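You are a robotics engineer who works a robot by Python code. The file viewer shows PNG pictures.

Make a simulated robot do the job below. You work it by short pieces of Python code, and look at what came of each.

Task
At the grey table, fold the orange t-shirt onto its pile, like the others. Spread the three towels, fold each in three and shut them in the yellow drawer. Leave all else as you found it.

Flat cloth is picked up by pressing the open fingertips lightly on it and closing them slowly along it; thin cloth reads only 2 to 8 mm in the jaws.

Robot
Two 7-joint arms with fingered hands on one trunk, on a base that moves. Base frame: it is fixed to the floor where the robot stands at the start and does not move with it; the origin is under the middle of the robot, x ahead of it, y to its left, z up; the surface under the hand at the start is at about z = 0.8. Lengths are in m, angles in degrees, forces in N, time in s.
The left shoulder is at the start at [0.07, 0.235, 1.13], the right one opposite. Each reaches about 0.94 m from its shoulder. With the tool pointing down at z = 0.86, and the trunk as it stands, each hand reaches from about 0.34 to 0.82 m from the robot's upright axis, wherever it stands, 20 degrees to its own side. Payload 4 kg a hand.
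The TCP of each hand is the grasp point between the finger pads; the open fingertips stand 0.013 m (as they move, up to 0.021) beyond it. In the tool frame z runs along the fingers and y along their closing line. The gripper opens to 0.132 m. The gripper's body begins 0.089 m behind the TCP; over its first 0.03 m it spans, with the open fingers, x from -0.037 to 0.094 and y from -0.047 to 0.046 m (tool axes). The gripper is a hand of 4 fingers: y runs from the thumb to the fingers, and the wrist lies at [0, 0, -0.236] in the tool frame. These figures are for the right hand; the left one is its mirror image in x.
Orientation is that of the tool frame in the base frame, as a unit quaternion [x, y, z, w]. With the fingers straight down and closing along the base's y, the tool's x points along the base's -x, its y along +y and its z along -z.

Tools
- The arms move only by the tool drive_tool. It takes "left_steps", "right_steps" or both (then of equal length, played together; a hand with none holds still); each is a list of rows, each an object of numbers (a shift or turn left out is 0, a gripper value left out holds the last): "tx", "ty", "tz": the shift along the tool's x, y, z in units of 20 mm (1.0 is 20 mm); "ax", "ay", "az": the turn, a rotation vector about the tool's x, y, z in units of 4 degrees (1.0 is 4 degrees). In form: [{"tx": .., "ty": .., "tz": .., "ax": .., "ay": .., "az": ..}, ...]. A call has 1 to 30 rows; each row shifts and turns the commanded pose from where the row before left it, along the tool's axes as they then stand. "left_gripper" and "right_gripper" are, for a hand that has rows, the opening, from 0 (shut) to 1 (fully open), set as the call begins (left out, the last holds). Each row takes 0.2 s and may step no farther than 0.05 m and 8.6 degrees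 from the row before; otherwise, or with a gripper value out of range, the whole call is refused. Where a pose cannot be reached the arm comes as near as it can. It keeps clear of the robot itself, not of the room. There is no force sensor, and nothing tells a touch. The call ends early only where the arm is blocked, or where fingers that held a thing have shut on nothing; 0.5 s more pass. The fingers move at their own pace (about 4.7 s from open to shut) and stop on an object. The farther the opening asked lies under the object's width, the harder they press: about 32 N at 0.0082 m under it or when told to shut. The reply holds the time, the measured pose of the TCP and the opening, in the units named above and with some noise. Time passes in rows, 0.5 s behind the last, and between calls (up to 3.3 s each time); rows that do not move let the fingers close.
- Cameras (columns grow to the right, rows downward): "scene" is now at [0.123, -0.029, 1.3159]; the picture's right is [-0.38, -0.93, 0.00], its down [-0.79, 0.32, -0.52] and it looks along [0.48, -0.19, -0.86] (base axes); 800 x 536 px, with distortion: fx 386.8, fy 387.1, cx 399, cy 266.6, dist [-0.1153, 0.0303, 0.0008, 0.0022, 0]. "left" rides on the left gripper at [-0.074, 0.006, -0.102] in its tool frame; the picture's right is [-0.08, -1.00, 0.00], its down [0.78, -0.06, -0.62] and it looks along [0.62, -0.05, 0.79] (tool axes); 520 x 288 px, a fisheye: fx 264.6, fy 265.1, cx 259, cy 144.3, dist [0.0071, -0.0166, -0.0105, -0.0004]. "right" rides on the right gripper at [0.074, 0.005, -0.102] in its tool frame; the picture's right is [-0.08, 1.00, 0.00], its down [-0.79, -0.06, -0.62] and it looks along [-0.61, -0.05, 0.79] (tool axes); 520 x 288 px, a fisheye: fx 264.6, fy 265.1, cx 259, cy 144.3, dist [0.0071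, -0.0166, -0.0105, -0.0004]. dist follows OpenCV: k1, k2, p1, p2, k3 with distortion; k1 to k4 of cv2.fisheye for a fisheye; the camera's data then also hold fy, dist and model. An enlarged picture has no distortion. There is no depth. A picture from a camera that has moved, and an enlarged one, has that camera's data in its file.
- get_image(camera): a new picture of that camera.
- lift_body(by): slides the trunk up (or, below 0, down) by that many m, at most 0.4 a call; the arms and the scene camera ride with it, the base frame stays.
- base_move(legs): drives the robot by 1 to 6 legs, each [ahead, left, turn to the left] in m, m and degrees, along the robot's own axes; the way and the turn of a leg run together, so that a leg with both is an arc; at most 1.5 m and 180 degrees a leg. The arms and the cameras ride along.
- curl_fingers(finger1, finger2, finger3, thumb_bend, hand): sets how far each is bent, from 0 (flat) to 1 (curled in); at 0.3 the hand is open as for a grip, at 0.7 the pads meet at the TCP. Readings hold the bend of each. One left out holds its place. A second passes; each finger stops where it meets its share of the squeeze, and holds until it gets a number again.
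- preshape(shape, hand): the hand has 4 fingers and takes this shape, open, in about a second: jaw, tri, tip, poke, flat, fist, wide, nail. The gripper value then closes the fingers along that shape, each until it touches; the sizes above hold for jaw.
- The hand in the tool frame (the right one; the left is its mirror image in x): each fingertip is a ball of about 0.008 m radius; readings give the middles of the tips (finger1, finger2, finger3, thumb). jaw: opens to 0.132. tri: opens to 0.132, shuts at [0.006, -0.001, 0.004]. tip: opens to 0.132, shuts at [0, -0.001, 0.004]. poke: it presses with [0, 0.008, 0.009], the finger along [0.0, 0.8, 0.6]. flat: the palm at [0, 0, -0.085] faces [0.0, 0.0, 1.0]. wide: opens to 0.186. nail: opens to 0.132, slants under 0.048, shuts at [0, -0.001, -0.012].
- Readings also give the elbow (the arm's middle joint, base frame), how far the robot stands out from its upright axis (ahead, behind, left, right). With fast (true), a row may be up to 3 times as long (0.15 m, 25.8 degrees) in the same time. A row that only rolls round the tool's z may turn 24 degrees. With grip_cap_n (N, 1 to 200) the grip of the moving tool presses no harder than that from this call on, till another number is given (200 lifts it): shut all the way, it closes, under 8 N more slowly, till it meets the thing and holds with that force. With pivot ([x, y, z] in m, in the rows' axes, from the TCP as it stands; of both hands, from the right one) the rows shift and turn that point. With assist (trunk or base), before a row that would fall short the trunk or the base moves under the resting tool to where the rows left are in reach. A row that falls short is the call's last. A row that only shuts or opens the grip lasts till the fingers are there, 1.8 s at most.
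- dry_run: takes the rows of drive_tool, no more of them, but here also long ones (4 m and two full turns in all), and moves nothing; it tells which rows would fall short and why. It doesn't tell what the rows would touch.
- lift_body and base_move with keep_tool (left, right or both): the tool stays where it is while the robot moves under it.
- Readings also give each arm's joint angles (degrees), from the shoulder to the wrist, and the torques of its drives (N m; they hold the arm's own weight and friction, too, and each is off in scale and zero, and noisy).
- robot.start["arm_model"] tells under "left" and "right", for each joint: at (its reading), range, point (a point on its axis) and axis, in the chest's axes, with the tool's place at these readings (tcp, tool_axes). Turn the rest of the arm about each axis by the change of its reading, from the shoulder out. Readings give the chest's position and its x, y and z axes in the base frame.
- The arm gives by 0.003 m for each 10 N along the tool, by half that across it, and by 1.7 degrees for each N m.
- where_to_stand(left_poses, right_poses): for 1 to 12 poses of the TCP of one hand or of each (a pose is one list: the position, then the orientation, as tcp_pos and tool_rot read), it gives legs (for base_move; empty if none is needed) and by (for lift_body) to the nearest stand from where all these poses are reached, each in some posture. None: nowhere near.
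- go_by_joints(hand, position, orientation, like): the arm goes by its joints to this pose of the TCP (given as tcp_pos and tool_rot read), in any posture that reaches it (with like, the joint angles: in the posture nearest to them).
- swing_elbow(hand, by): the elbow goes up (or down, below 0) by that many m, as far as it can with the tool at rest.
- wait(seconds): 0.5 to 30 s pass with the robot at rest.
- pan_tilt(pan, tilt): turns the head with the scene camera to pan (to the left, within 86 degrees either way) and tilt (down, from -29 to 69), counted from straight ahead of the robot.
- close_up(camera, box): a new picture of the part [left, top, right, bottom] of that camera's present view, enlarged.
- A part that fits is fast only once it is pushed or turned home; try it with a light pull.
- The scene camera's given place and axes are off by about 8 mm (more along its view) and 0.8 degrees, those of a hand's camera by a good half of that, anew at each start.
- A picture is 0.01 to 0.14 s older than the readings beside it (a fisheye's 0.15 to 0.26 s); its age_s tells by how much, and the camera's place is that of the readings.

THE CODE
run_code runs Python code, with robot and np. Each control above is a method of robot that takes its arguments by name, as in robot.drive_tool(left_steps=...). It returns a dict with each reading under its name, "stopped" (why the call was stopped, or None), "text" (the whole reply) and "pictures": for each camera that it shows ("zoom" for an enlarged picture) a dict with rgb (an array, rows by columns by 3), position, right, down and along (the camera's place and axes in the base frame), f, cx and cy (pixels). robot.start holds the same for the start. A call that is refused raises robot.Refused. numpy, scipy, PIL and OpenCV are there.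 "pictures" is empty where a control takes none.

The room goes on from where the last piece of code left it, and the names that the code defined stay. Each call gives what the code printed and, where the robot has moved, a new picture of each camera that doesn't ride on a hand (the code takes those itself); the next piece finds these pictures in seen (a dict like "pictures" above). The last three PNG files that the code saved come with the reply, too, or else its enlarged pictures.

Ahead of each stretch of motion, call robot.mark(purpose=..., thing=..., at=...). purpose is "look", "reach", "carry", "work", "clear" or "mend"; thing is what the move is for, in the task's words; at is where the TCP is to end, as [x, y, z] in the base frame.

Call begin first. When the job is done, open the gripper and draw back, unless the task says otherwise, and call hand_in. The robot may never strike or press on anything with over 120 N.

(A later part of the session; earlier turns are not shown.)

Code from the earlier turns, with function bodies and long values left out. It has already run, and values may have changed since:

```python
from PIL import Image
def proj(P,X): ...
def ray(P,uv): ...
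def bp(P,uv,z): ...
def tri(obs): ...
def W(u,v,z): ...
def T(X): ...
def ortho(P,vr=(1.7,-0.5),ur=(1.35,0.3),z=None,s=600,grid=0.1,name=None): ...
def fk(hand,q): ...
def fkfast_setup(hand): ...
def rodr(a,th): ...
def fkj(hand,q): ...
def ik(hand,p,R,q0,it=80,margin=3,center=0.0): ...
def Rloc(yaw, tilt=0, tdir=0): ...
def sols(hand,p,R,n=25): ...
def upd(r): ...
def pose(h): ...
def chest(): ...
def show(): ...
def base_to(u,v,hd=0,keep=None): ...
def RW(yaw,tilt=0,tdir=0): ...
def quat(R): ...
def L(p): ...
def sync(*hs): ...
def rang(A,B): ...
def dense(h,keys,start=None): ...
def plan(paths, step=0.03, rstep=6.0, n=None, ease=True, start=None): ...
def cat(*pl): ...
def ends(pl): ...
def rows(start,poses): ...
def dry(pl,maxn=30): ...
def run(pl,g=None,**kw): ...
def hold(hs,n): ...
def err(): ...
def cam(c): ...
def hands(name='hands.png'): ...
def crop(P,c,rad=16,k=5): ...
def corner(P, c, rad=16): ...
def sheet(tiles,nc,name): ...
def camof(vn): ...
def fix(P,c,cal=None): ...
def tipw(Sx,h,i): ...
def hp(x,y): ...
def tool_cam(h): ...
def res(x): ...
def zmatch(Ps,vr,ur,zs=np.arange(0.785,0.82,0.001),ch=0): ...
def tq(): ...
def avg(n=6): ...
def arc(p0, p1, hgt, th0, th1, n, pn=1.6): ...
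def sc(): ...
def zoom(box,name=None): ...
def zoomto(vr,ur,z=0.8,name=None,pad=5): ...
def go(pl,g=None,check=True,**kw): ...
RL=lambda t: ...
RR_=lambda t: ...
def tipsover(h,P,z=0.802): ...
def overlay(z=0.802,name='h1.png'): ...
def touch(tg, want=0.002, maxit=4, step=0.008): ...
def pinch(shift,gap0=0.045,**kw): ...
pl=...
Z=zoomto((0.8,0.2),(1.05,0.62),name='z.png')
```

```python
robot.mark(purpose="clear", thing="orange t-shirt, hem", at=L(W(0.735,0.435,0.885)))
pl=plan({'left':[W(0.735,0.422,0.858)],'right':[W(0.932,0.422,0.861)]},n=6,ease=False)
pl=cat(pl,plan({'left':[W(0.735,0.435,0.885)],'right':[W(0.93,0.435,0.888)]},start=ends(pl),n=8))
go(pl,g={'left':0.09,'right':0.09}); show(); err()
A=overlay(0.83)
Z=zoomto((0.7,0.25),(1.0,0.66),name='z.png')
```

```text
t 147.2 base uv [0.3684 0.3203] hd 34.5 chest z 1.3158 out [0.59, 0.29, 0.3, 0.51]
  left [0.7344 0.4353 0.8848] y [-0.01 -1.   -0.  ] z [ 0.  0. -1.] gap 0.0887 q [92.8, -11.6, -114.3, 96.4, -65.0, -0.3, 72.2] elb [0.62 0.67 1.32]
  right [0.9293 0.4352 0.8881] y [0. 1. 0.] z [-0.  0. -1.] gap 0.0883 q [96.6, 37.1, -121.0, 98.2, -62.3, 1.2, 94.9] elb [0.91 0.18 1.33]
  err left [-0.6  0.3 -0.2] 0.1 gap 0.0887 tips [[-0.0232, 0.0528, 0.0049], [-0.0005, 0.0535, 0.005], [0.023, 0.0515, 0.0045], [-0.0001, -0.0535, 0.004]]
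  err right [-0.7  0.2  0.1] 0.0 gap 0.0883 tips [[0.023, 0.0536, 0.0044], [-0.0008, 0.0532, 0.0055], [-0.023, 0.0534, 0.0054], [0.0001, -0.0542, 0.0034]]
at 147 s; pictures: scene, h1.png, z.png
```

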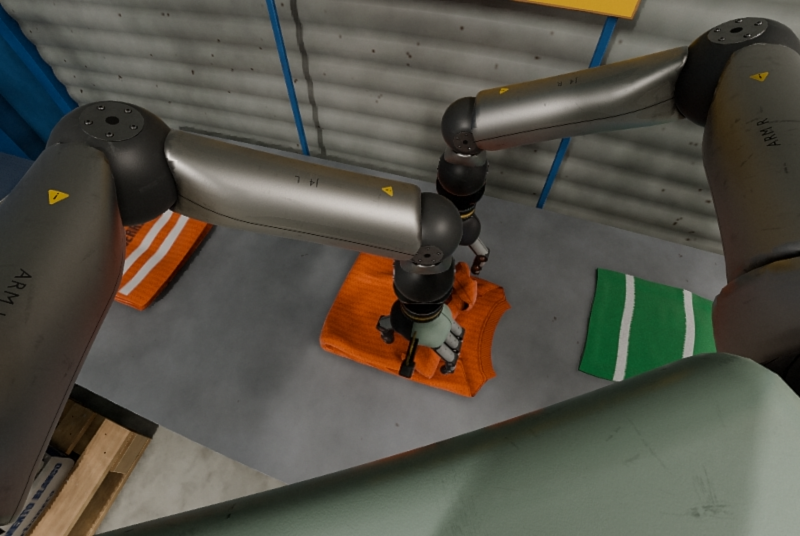

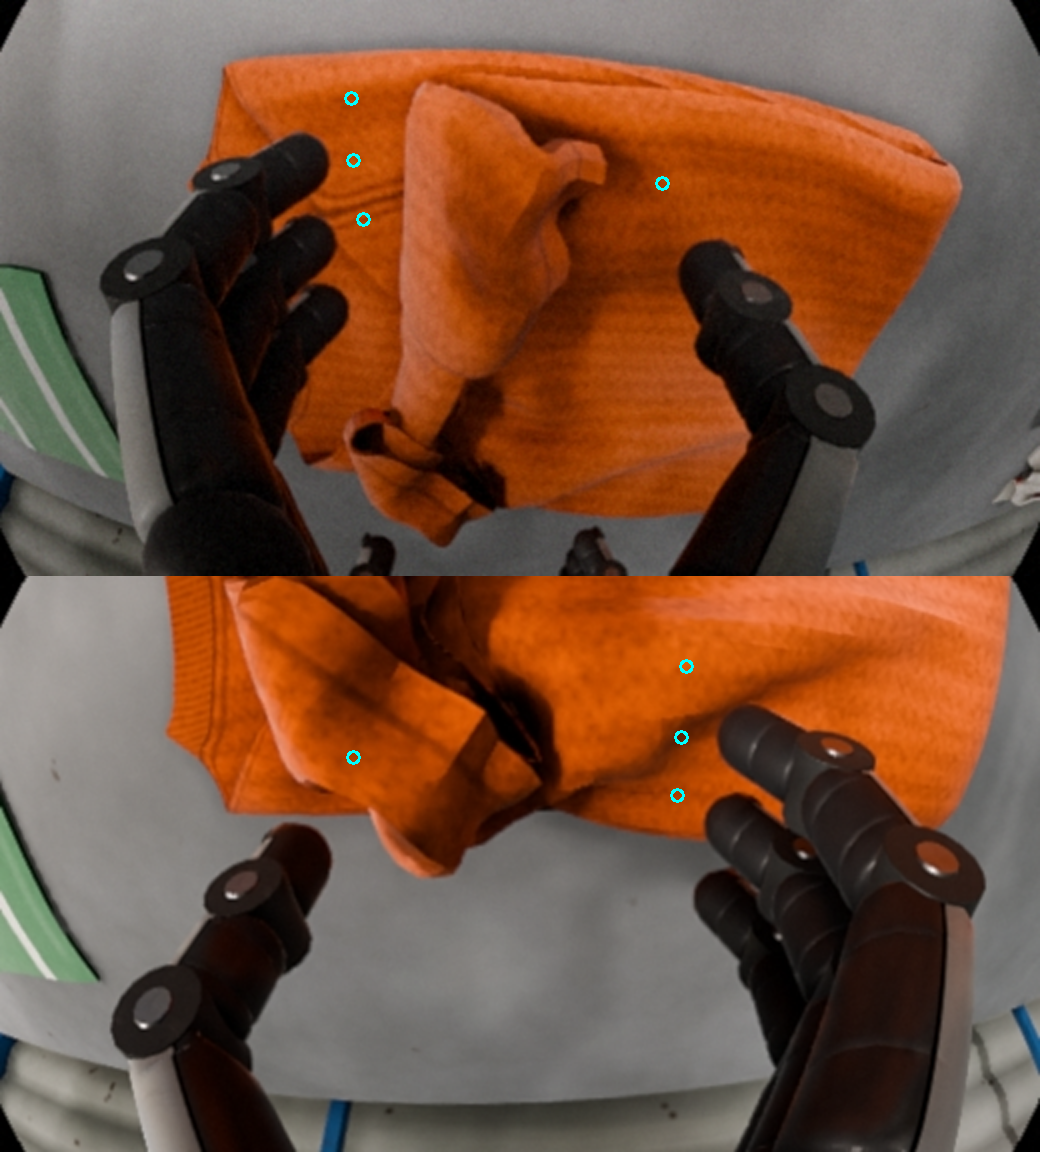

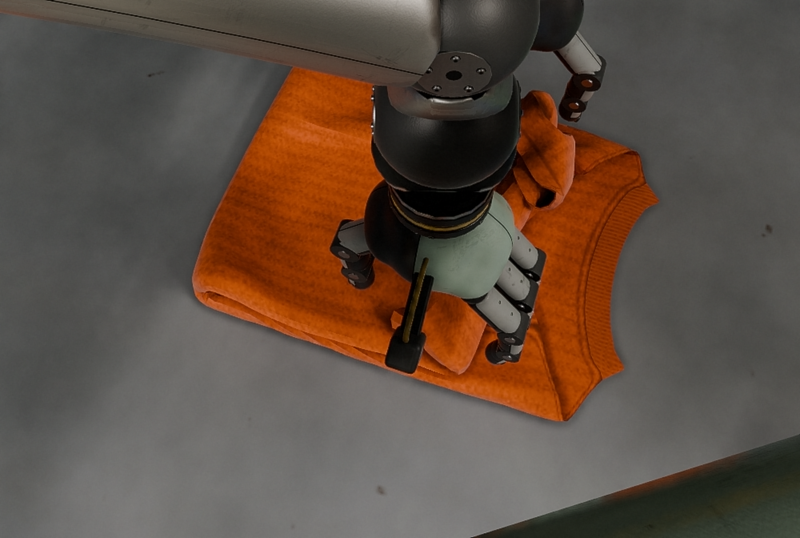

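```python
zs=np.arange(0.80,0.87,0.001)
for nm,Ps,vr,ur in[('L near',[Z,A[0]],(0.57,0.52),(0.79,0.73)),('L mid',[Z,A[0]],(0.58,0.52),(0.87,0.81)),('LR',[A[1],A[0]],(0.52,0.46),(0.90,0.85)),('LR2',[A[1],A[0]],(0.52,0.47),(0.94,0.90)),('R',[Z,A[1]],(0.60,0.54),(0.92,0.86)),('shoulder',[Z,A[0]],(0.37,0.33),(0.76,0.72))]:
    print(nm,zmatch(Ps,vr,ur,zs=zs))
for nm,Pa,a,Pb,b in[('near tip',Z,(393,314),A[0],hp(604,150)),('near bend',Z,(459,374),A[0],hp(425,83)),('far top',A[1],hp(435,877),A[0],hp(443,546)),('far flap',A[1],hp(540,770),A[0],hp(492,513)),('far loop',A[1],hp(228,582),A[0],hp(352,412))]:
    X,e=tri([(Pa,a),(Pb,b)]); print(nm,T(X),np.round(e,4))
```

```text
L near (np.float64(0.855), np.float64(-0.01))
L mid (np.float64(0.808), np.float64(0.08))
LR (np.float64(0.824), np.float64(0.18))
LR2 (np.float64(0.836), np.float64(0.2))
R (np.float64(0.849), np.float64(0.1))
shoulder (np.float64(0.8), np.float64(0.1))
near tip [0.7505 0.4748 0.7804] [0.0056 0.0056]
near bend [0.7086 0.4057 0.8262] [0.0018 0.0018]
far top [0.9561 0.4095 0.8615] [0.0011 0.0011]
far flap [0.9292 0.4401 0.8504] [0.0017 0.0017]
far loop [0.8617 0.3628 0.8391] [0.0049 0.0049]
at 147 s; pictures: none, as the robot has not moved
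```

```python
robot.mark(purpose="work", thing="orange t-shirt, smooth the hem end", at=L(W(0.745,0.255,0.833)))
pl=plan({'left':[W(0.743,0.425,0.872),W(0.743,0.418,0.843),W(0.743,0.39,0.838),W(0.738,0.31,0.833),W(0.735,0.255,0.831),W(0.735,0.25,0.85),W(0.735,0.30,0.89)],
         'right':[W(0.922,0.42,0.885),W(0.922,0.41,0.857),W(0.922,0.385,0.852),W(0.926,0.31,0.842),W(0.93,0.255,0.836),W(0.93,0.25,0.855),W(0.93,0.30,0.893)]},step=0.018)
go(pl,g={'left':0.122,'right':0.122}); show(); err()
A=overlay(0.81)
Z=zoomto((0.7,0.25),(1.0,0.66),name='z.png')
```

```text
Traceback (most recent call last):
  File "code53", line 5, in <module>
    go(pl,g={'left':0.122,'right':0.122}); show(); err()
    ~~^^^^^^^^^^^^^^^^^^^^^^^^^^^^^^^^^^^
  File "code27", line 6, in go
    if 'every row is in reach' not in r['text']: raise RuntimeError('NOT RUN: '+r['text'].split('\n')[0]+' | '+' | '.join(l for l in r['text'].split('\n')[1:] if 'short' in l))
                                                 ^^^^^^^^^^^^^^^^^^^^^^^^^^^^^^^^^^^^^^^^^^^^^^^^^^^^^^^^^^^^^^^^^^^^^^^^^^^^^^^^^^^^^^^^^^^^^^^^^^^^^^^^^^^^^^^^^^^^^^^^^^^^^^^
RuntimeError: NOT RUN: left hand would fall short: row 9, 10, 11, 12, 13, 14 (row 9: the arm would meet the robot's body; short by 0.013 m and 0.0 degrees; no clear posture reaches the last pose from here; it does with the base -0.071 m ahead and -0.071 to the left; it does with the tool turned by [-13.0, -7.0, 0.0] degrees about the base axes; with assist the robot looks for a place from which the rows are in reach) |
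at 147 s; pictures: scene
```

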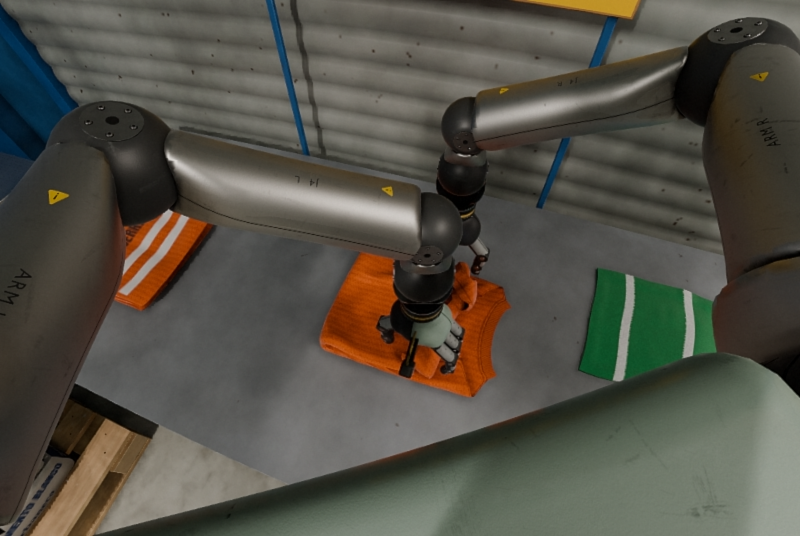

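```python
base_to(0.365,0.14,34.5,keep='both'); sync(); show()
pl=plan({'left':[W(0.743,0.425,0.872),W(0.743,0.418,0.843),W(0.743,0.39,0.838),W(0.738,0.31,0.833),W(0.735,0.255,0.831),W(0.735,0.25,0.85),W(0.735,0.30,0.89)],
         'right':[W(0.922,0.42,0.885),W(0.922,0.41,0.857),W(0.922,0.385,0.852),W(0.926,0.31,0.842),W(0.93,0.255,0.836),W(0.93,0.25,0.855),W(0.93,0.30,0.893)]},step=0.018)
go(pl,g={'left':0.122,'right':0.122}); show(); err()
A=overlay(0.81)
Z=zoomto((0.7,0.25),(1.0,0.66),name='z.png')
```

```text
t 151.7 base uv [0.3679 0.1417] hd 35.1 chest z 1.3174 out [0.7, 0.29, 0.34, 0.33]
  left [0.734  0.4364 0.8847] y [-0.01 -1.    0.  ] z [ 0. -0. -1.] gap 0.0887 q [96.0, 10.8, -120.0, 99.3, -60.5, 1.1, 52.2] elb [0.55 0.61 1.34]
  right [0.929  0.4364 0.8881] y [ 0.  1. -0.] z [-0. -0. -1.] gap 0.0883 q [91.0, 6.9, -118.4, 60.5, -65.2, 14.2, 91.5] elb [0.85 0.18 1.31]
t 155.8 base uv [0.3678 0.1418] hd 35.0 chest z 1.3161 out [0.62, 0.29, 0.3, 0.47]
  left [0.7359 0.2991 0.8898] y [-0.01 -1.   -0.  ] z [ 0.  0. -1.] gap 0.1225 q [92.0, -4.8, -112.7, 97.9, -66.9, -1.4, 67.0] elb [0.61 0.52 1.32]
  right [0.9301 0.2988 0.8925] y [0. 1. 0.] z [-0.  0. -1.] gap 0.1218 q [95.3, 30.8, -118.6, 91.3, -63.8, 3.8, 95.2] elb [0.9  0.04 1.33]
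  err left [ 0.9 -0.9 -0.2] 0.2 gap 0.1225 tips [[-0.0229, 0.0699, 0.0061], [-0.0005, 0.0683, 0.0058], [0.0227, 0.0691, 0.0058], [0.0001, -0.0712, 0.0041]]
  err right [ 0.1 -1.2 -0.5] 0.2 gap 0.1218 tips [[0.0231, 0.0686, 0.0047], [-0.0006, 0.0688, 0.0063], [-0.0228, 0.0695, 0.0057], [-0.0001, -0.0715, 0.0049]]
at 156 s; pictures: scene, h1.png, z.png
```

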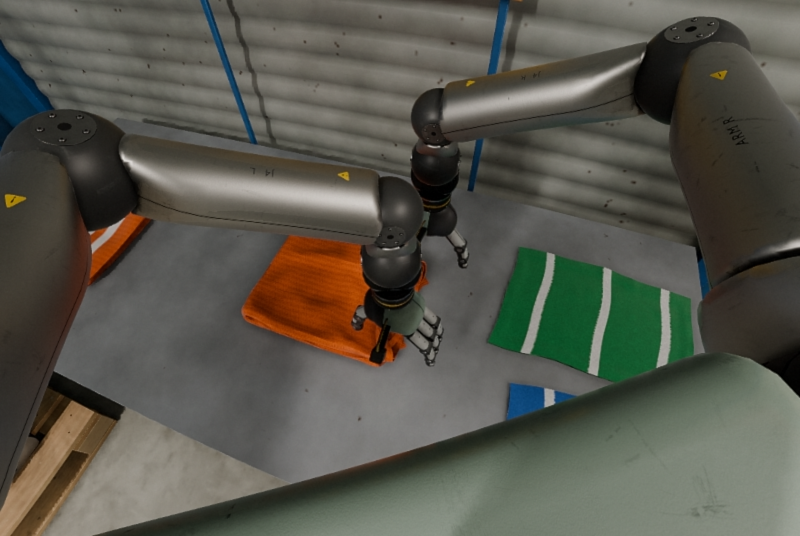

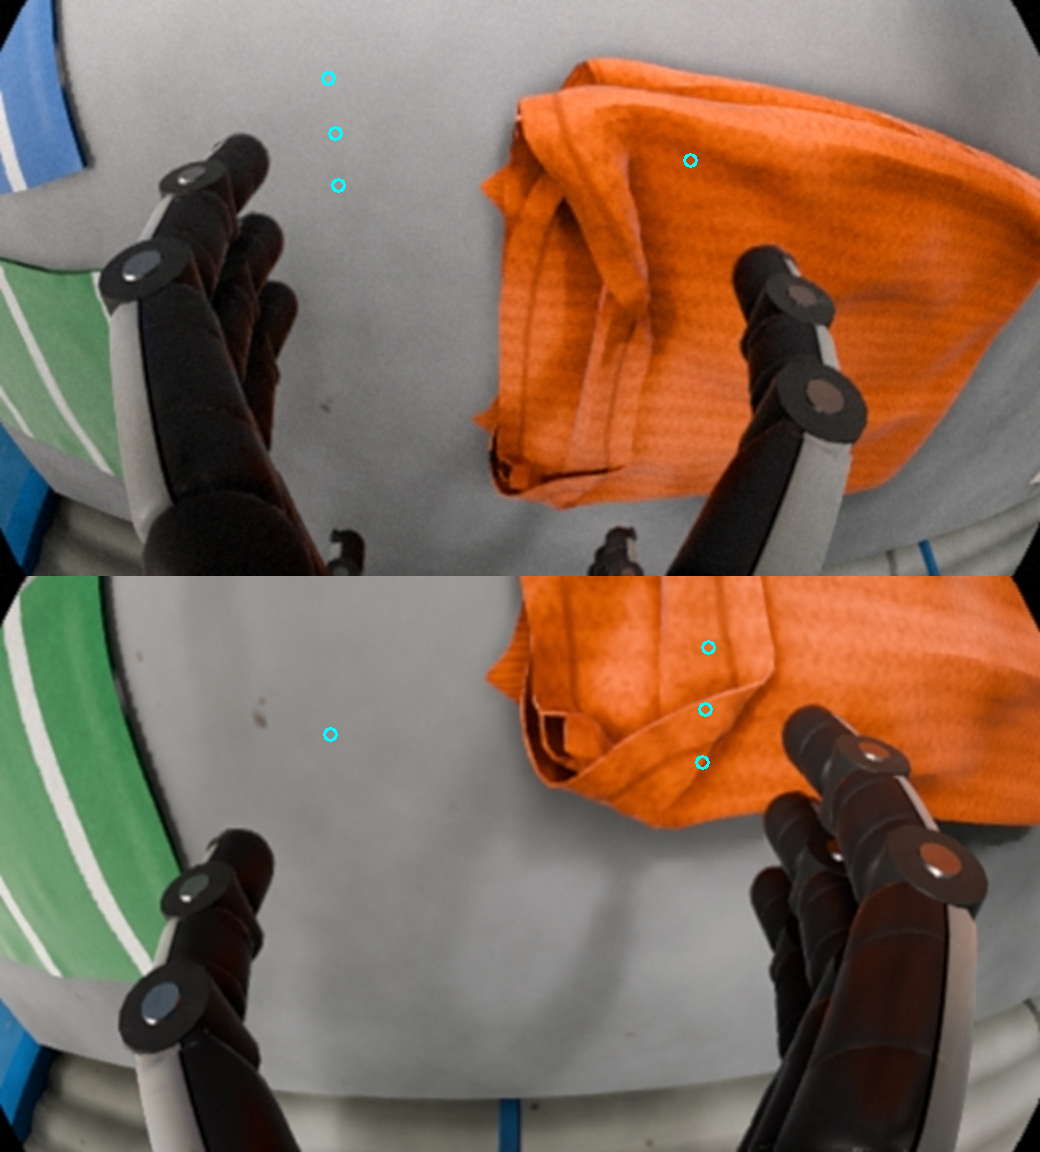

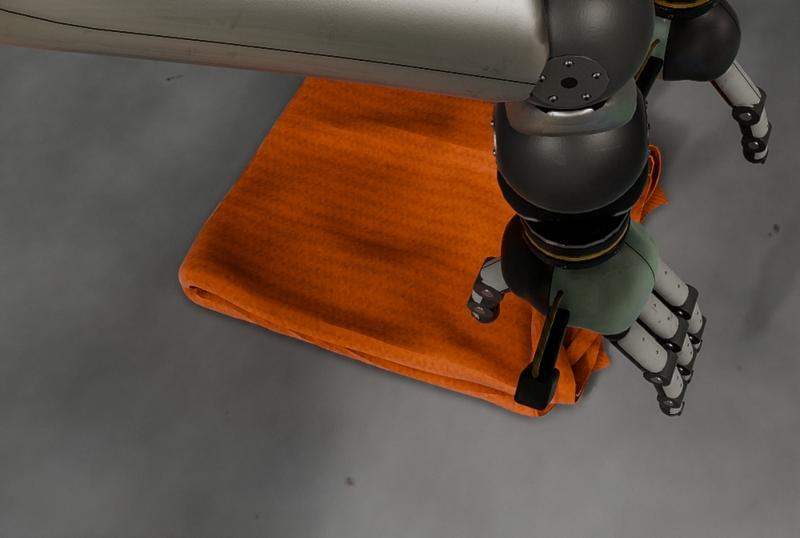

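```python
r=robot.close_up(camera='left',box=[200,15,380,270]); ZL=fix(r['pictures']['zoom'],'left'); Image.fromarray(ZL['rgb']).resize((ZL['rgb'].shape[1]*2,ZL['rgb'].shape[0]*2),Image.LANCZOS).save('za.png')
r=robot.close_up(camera='right',box=[225,0,425,140]); ZR=fix(r['pictures']['zoom'],'right'); Image.fromarray(ZR['rgb']).resize((ZR['rgb'].shape[1]*2,ZR['rgb'].shape[0]*2),Image.LANCZOS).save('zb.png')
ortho(A[0],vr=(0.5,0.2),ur=(1.02,0.66),z=0.82,s=2200,grid=0.05,name='o.png');
```

```text
at 156 s; pictures: za.png, zb.png, o.png
```

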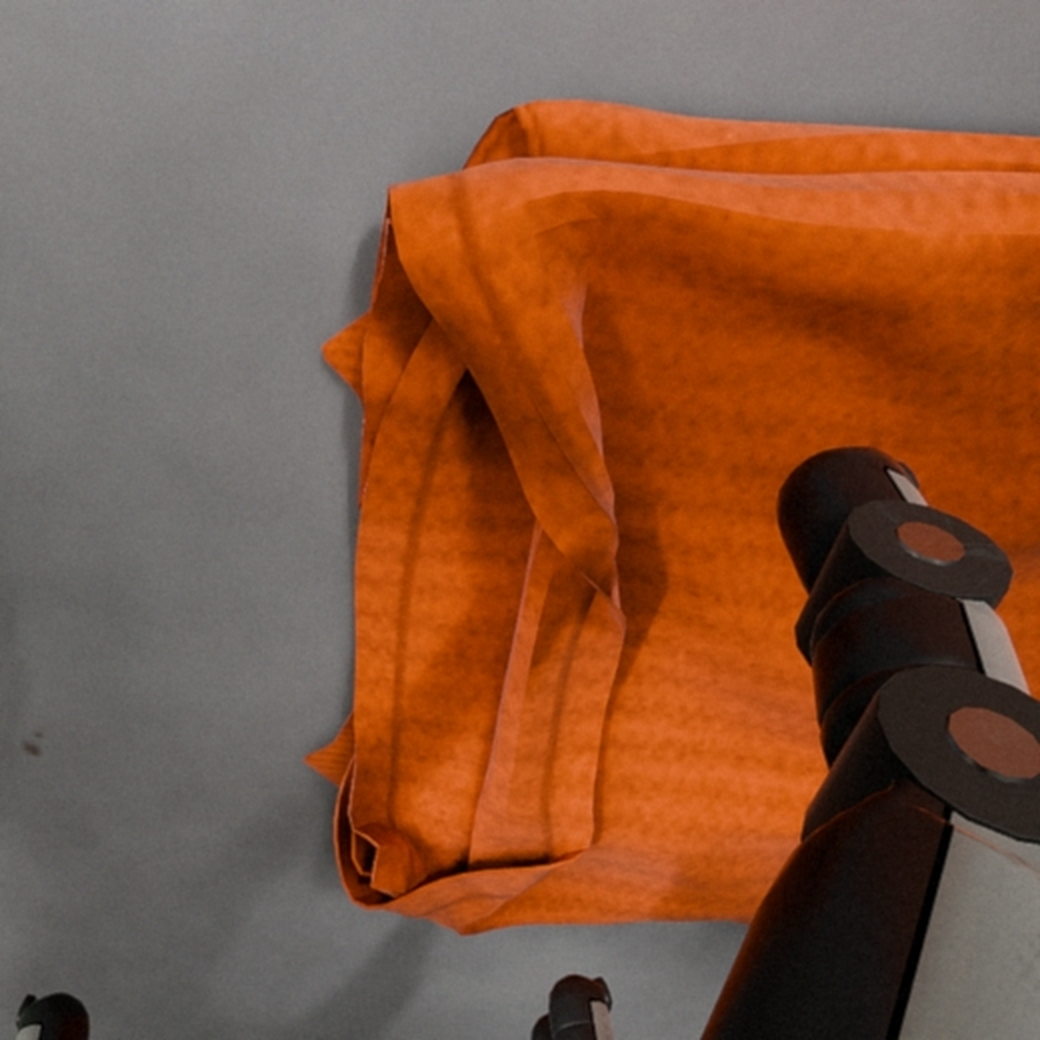

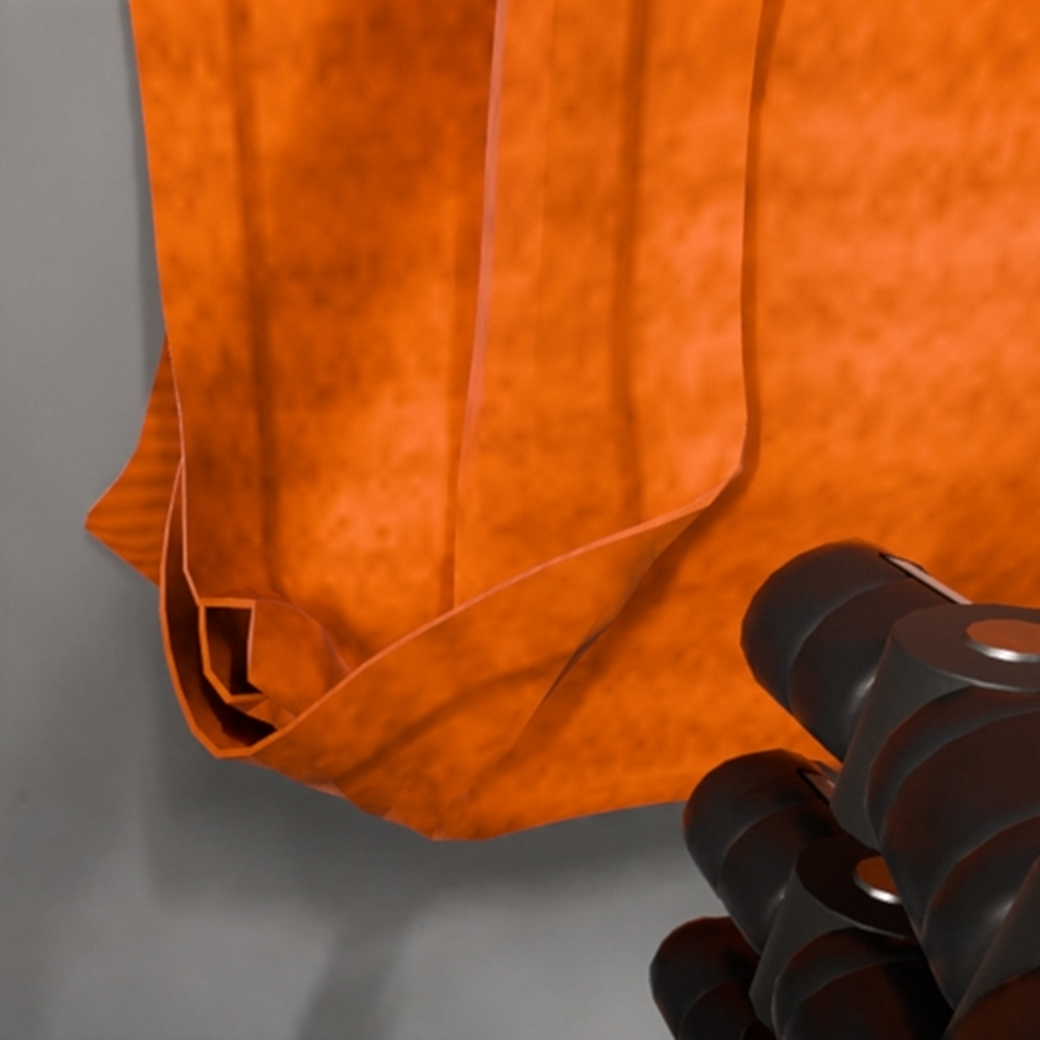

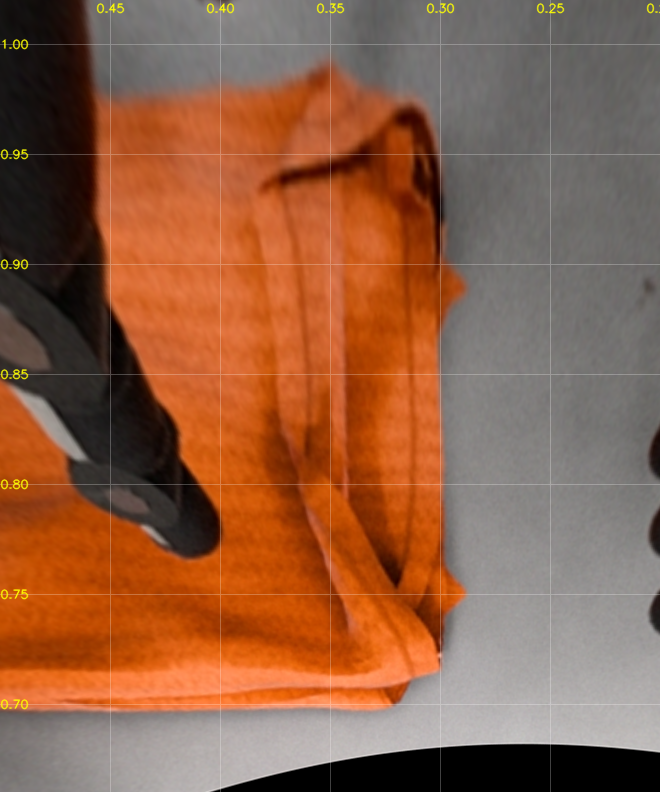

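```python
robot.mark(purpose="reach", thing="orange t-shirt, collar end of the folded packet", at=L(W(0.735,0.328,0.818)))
RLv=lambda t:RW(-90,t,90); RRv=lambda t:RW(90,t,90)
pl=plan({'left':[(W(0.733,0.326,0.88),RLv(5.5)),(W(0.733,0.326,0.85),RLv(5.5))],'right':[(W(0.932,0.332,0.885),RRv(6.5)),(W(0.932,0.332,0.86),RRv(6.5))]},n=9)
go(pl,g={'left':0.08,'right':0.078}); err()
A=overlay(0.808)
```

```text
err left [ 0.  -0.6 -0.5] 0.3 gap 0.0787 tips [[-0.0234, 0.0475, 0.0046], [-0.0008, 0.0478, 0.0045], [0.0224, 0.048, 0.0051], [0.0002, -0.0505, 0.0037]]
  err right [-0.1 -0.6 -0.4] 0.4 gap 0.0778 tips [[0.0232, 0.0468, 0.004], [0.0002, 0.0469, 0.0059], [-0.0233, 0.0464, 0.005], [0.0001, -0.0481, 0.0037]]
at 158 s; pictures: scene, h1.png
```

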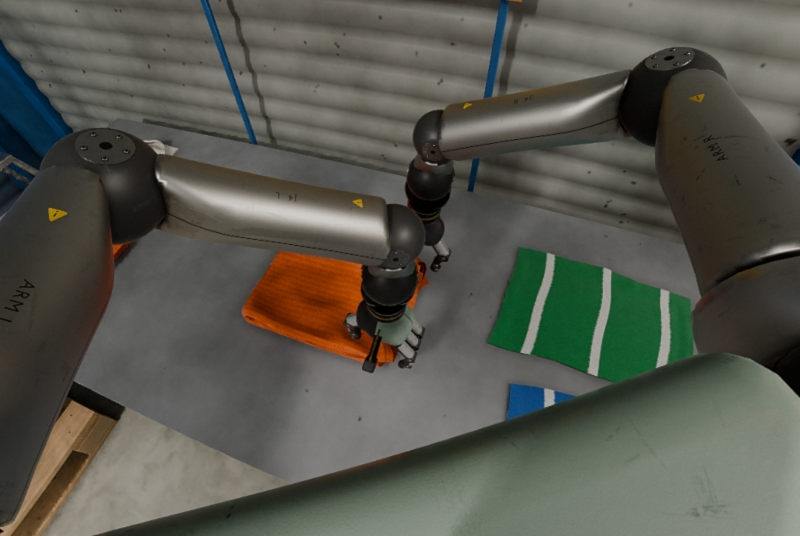

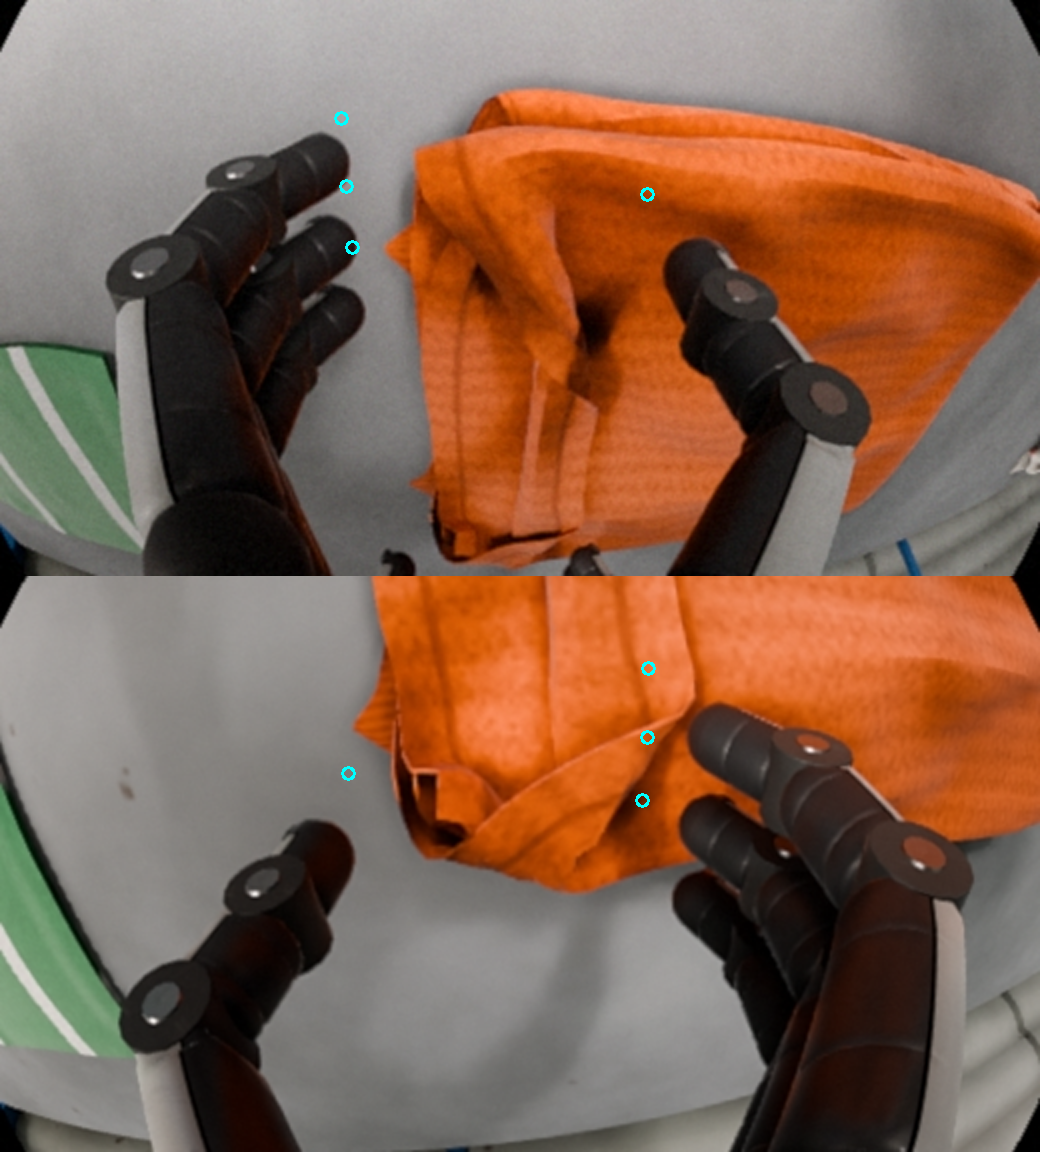

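```python
touch({'left':(0.734,0.329,0.8145),'right':(0.928,0.334,0.818)},want=0.0022,step=0.012); tq(); err()
A=hands('h1.png')
```

```text
give {'left': (np.float64(1.8), np.float64(0.8163)), 'right': (np.float64(3.7), np.float64(0.8217))}
  tq [23.15, 0.26, 7.4, -0.5, 0.3, 0.45, -0.07] [16.64, -1.11, 3.56, -1.06, 0.13, 0.22, 0.11]
  err left [-0.3 -1.5  1.8] 0.1 gap 0.0787 tips [[-0.0234, 0.0475, 0.0046], [-0.0004, 0.0473, 0.0051], [0.0233, 0.0469, 0.0053], [0.0002, -0.0505, 0.0037]]
  err right [ 0.3 -0.7  3.7] 0.5 gap 0.0775 tips [[0.0223, 0.0473, 0.0056], [0.0001, 0.0472, 0.0051], [-0.0233, 0.0464, 0.005], [0.0001, -0.0481, 0.0037]]
at 160 s; pictures: scene, h1.png
```

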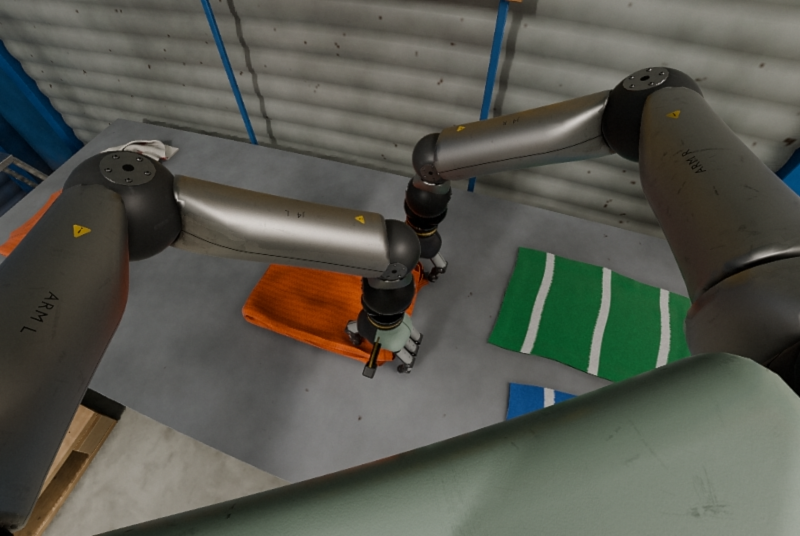

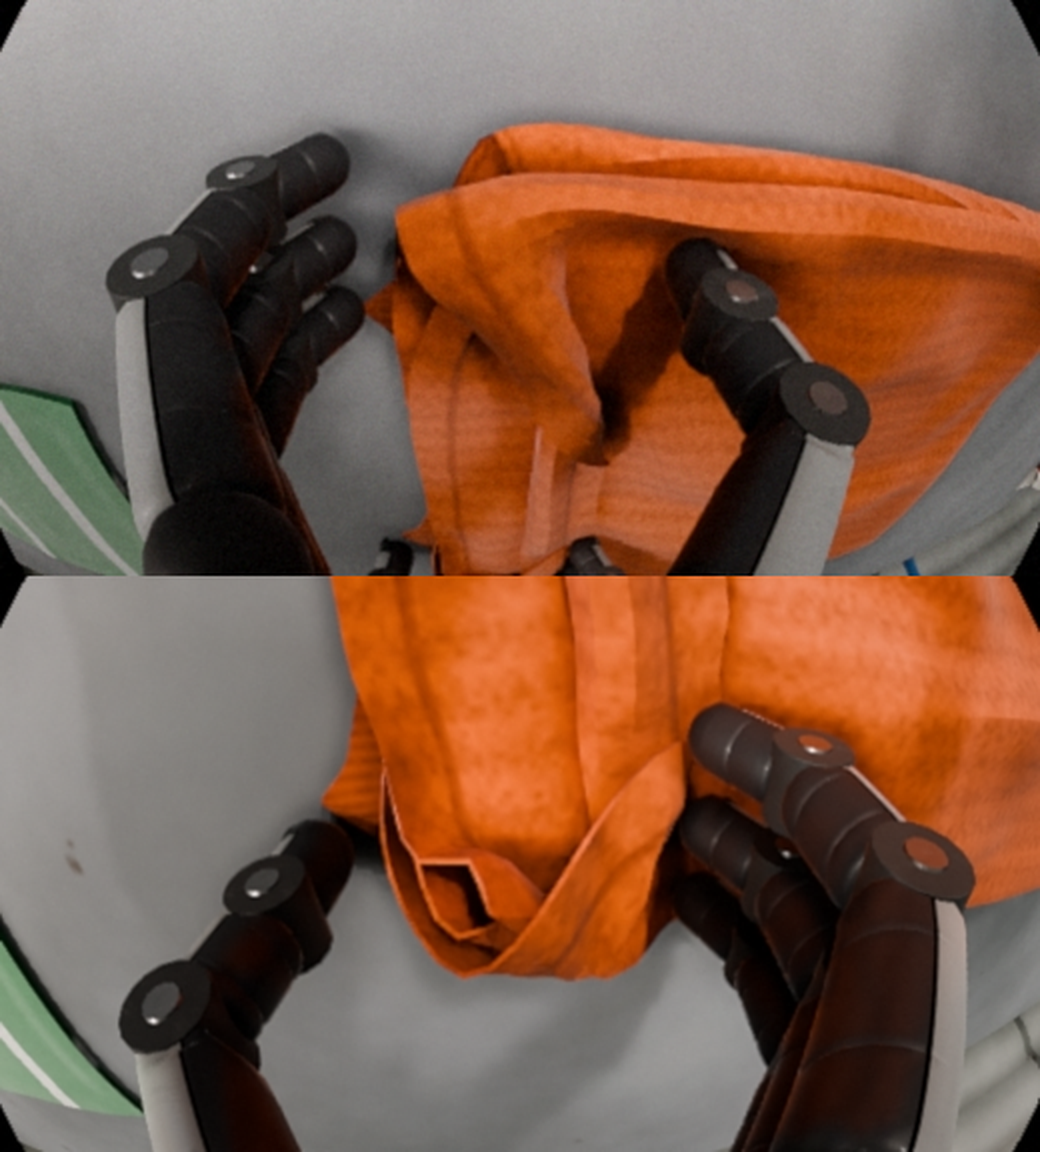

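```python
robot.mark(purpose="work", thing="orange t-shirt, grip the folded packet", at=L(W(0.734,0.358,0.816)))
pl={'left':[],'right':[]}
for i in range(1,15):
    f=min(i/11,1); s=0.097-0.06*f
    pl['left'].append((W(0.734,0.329+0.029*f,0.8138),RLv(np.degrees(np.arcsin(0.0095/s)))))
    pl['right'].append((W(0.928,0.334+0.029*f,0.8185),RRv(min(20,np.degrees(np.arcsin(0.0145/s))))))
go(pl,g={'left':0,'right':0}); err(); tq(); show()
A=hands('h1.png')
Z=zoomto((0.7,0.25),(1.0,0.66),name='z.png')
```

```text
err left [-0.5 -1.1  1.8] 0.2 gap 0.0102 tips [[-0.0234, 0.0121, 0.0058], [-0.0004, 0.0107, 0.0057], [0.0234, 0.0092, 0.0055], [-0.0004, -0.0203, 0.0041]]
  err right [ 1.1 -5.4 12.7] 3.4 gap 0.0372 tips [[0.0228, 0.0053, 0.0047], [0.0001, 0.0073, 0.0051], [-0.0233, 0.0029, 0.006], [0.0003, -0.0604, 0.0009]]
  tq [22.53, -0.67, 6.85, -0.53, -0.03, 0.2, 0.02] [9.38, -3.08, 2.52, -0.73, 3.11, -0.17, 0.07]
t 163.3 base uv [0.3678 0.1418] hd 35.1 chest z 1.3171 out [0.63, 0.29, 0.3, 0.49]
  left [0.7335 0.3569 0.8156] y [ 0.   -0.97 -0.26] z [-0.    0.26 -0.97] gap 0.0102 q [86.0, -12.8, -124.3, 86.2, -70.1, -8.0, 66.1] elb [0.62 0.48 1.28]
  right [0.9291 0.3576 0.8312] y [0.   0.96 0.29] z [ 0.01  0.29 -0.96] gap 0.0372 q [84.5, 33.2, -116.6, 87.1, -43.6, -3.1, 88.2] elb [0.9  0.03 1.27]
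at 164 s; pictures: scene, h1.png, z.png
```

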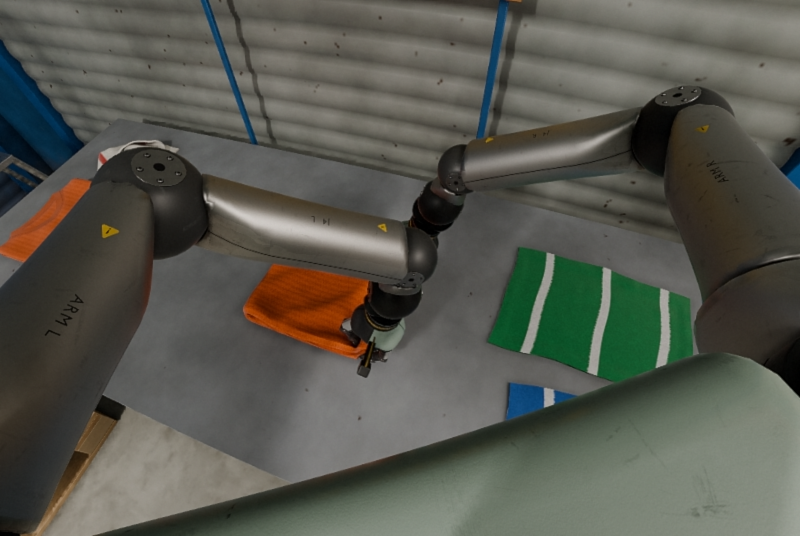

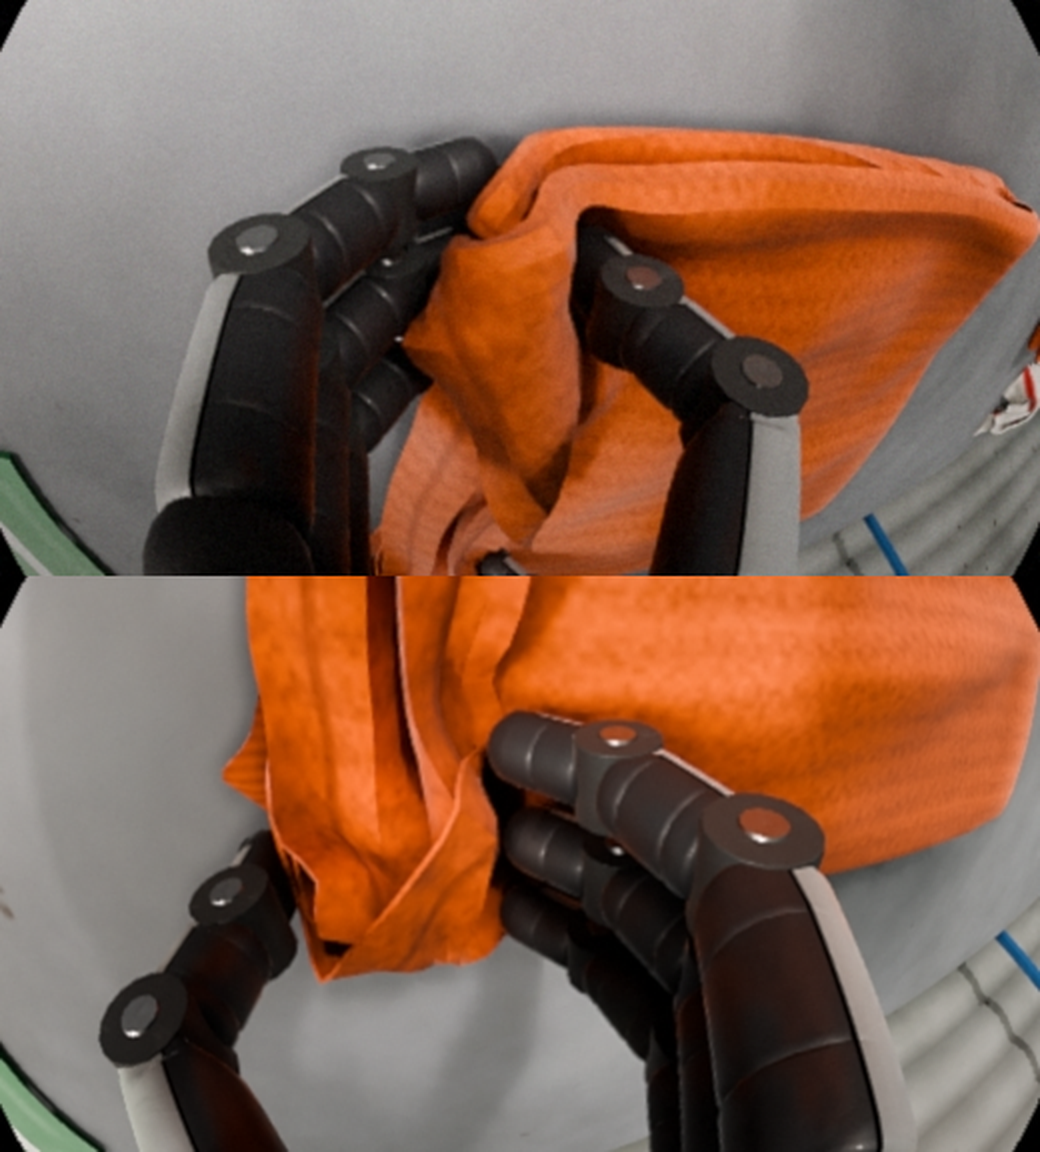

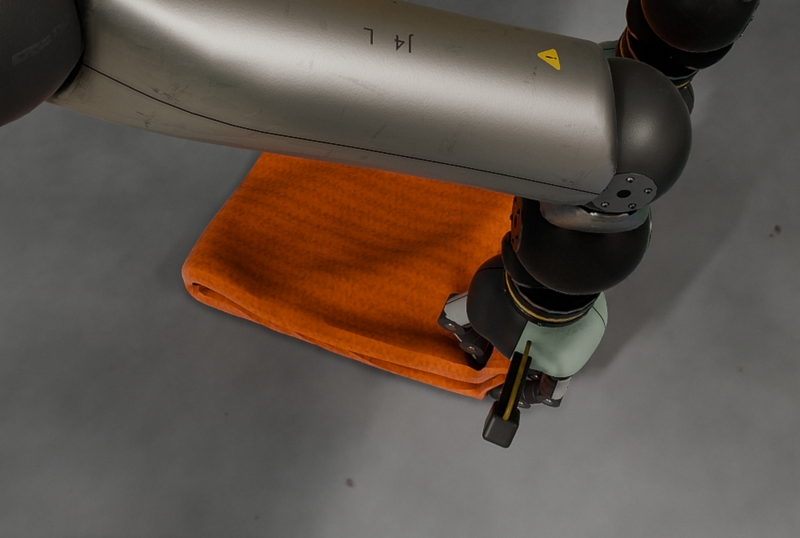

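```python
robot.mark(purpose="mend", thing="orange t-shirt, far grip of the packet", at=L(W(0.928,0.366,0.827)))
pl=plan({'right':[(W(0.928,0.365,0.8265),RRv(12))]},n=3,ease=False); pl['right']+=[pl['right'][-1]]*8
go(pl,g={'right':0},check=False); err(); tq()
A=hands('h1.png')
```

```text
err left [ 0.9 -0.3  2. ] 0.4 gap 0.0062 tips [[-0.0228, 0.0014, 0.0043], [0.0002, 0.0052, 0.0044], [0.0231, -0.001, 0.004], [0.0004, -0.0203, 0.0037]]
  err right [ 0.1 -1.1  1. ] 0.2 gap 0.0121 tips [[0.0235, -0.0092, -0.0002], [0.0002, -0.0033, 0.0023], [-0.0223, -0.0103, 0.0008], [0.0004, -0.0245, 0.0018]]
  tq [20.57, -0.76, 7.09, -0.4, 0.37, 0.58, -0.05] [19.37, -0.25, 5.46, -1.49, 0.19, -0.03, 0.14]
at 167 s; pictures: scene, h1.png
```

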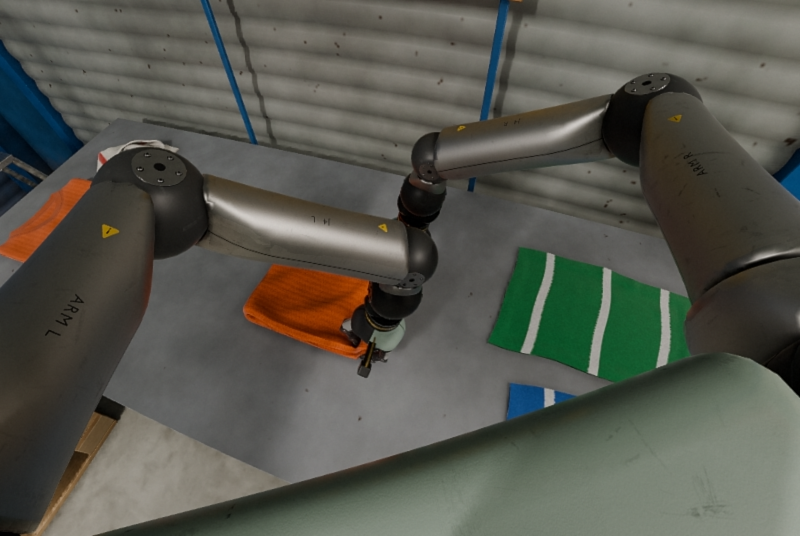

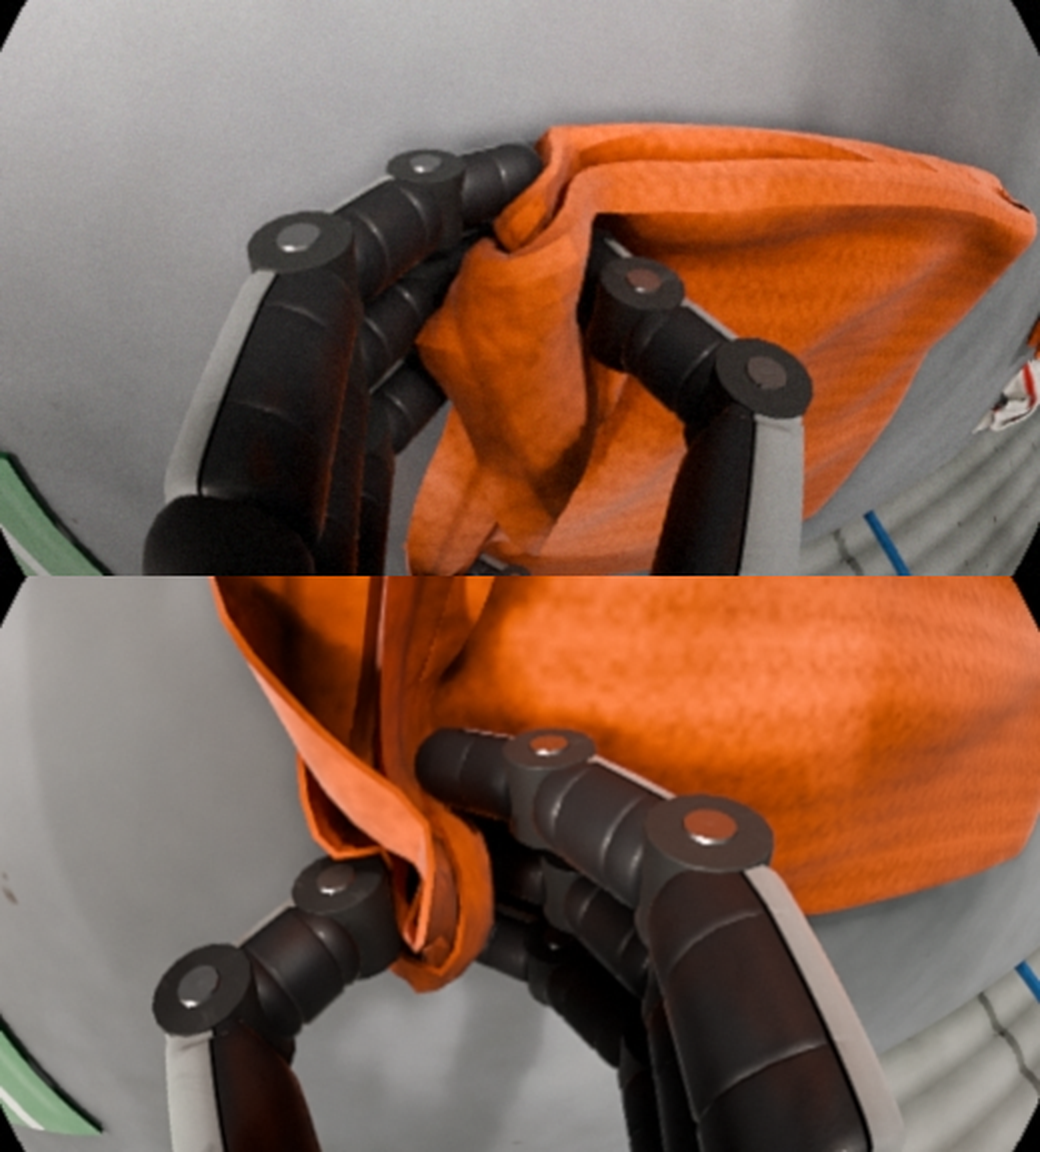

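```python
robot.mark(purpose="carry", thing="folded orange t-shirt", at=L(W(0.69,1.30,0.87)))
pl=plan({'left':[(W(0.734,0.362,0.85),RLv(15)),(W(0.734,0.385,0.905),RLv(15))],'right':[(W(0.928,0.368,0.857),RRv(13)),(W(0.93,0.392,0.91),RRv(15))]},step=0.018)
go(pl); err()
A=hands('h1.png')
Z=zoomto((0.7,0.2),(1.05,0.62),name='z.png')
```

```text
err left [ 0.9 -0.8 -0.1] 0.3 gap 0.0062 tips [[-0.0228, 0.0014, 0.0043], [-0.0002, 0.004, 0.0048], [0.0231, -0.001, 0.004], [0.0004, -0.0203, 0.0037]]
  err right [ 0.3 -1.3 -0.6] 0.3 gap 0.0115 tips [[0.0235, -0.0092, -0.0002], [0.0002, -0.0033, 0.0023], [-0.0223, -0.0103, 0.0008], [0.0002, -0.023, 0.0004]]
at 169 s; pictures: scene, h1.png, z.png
```

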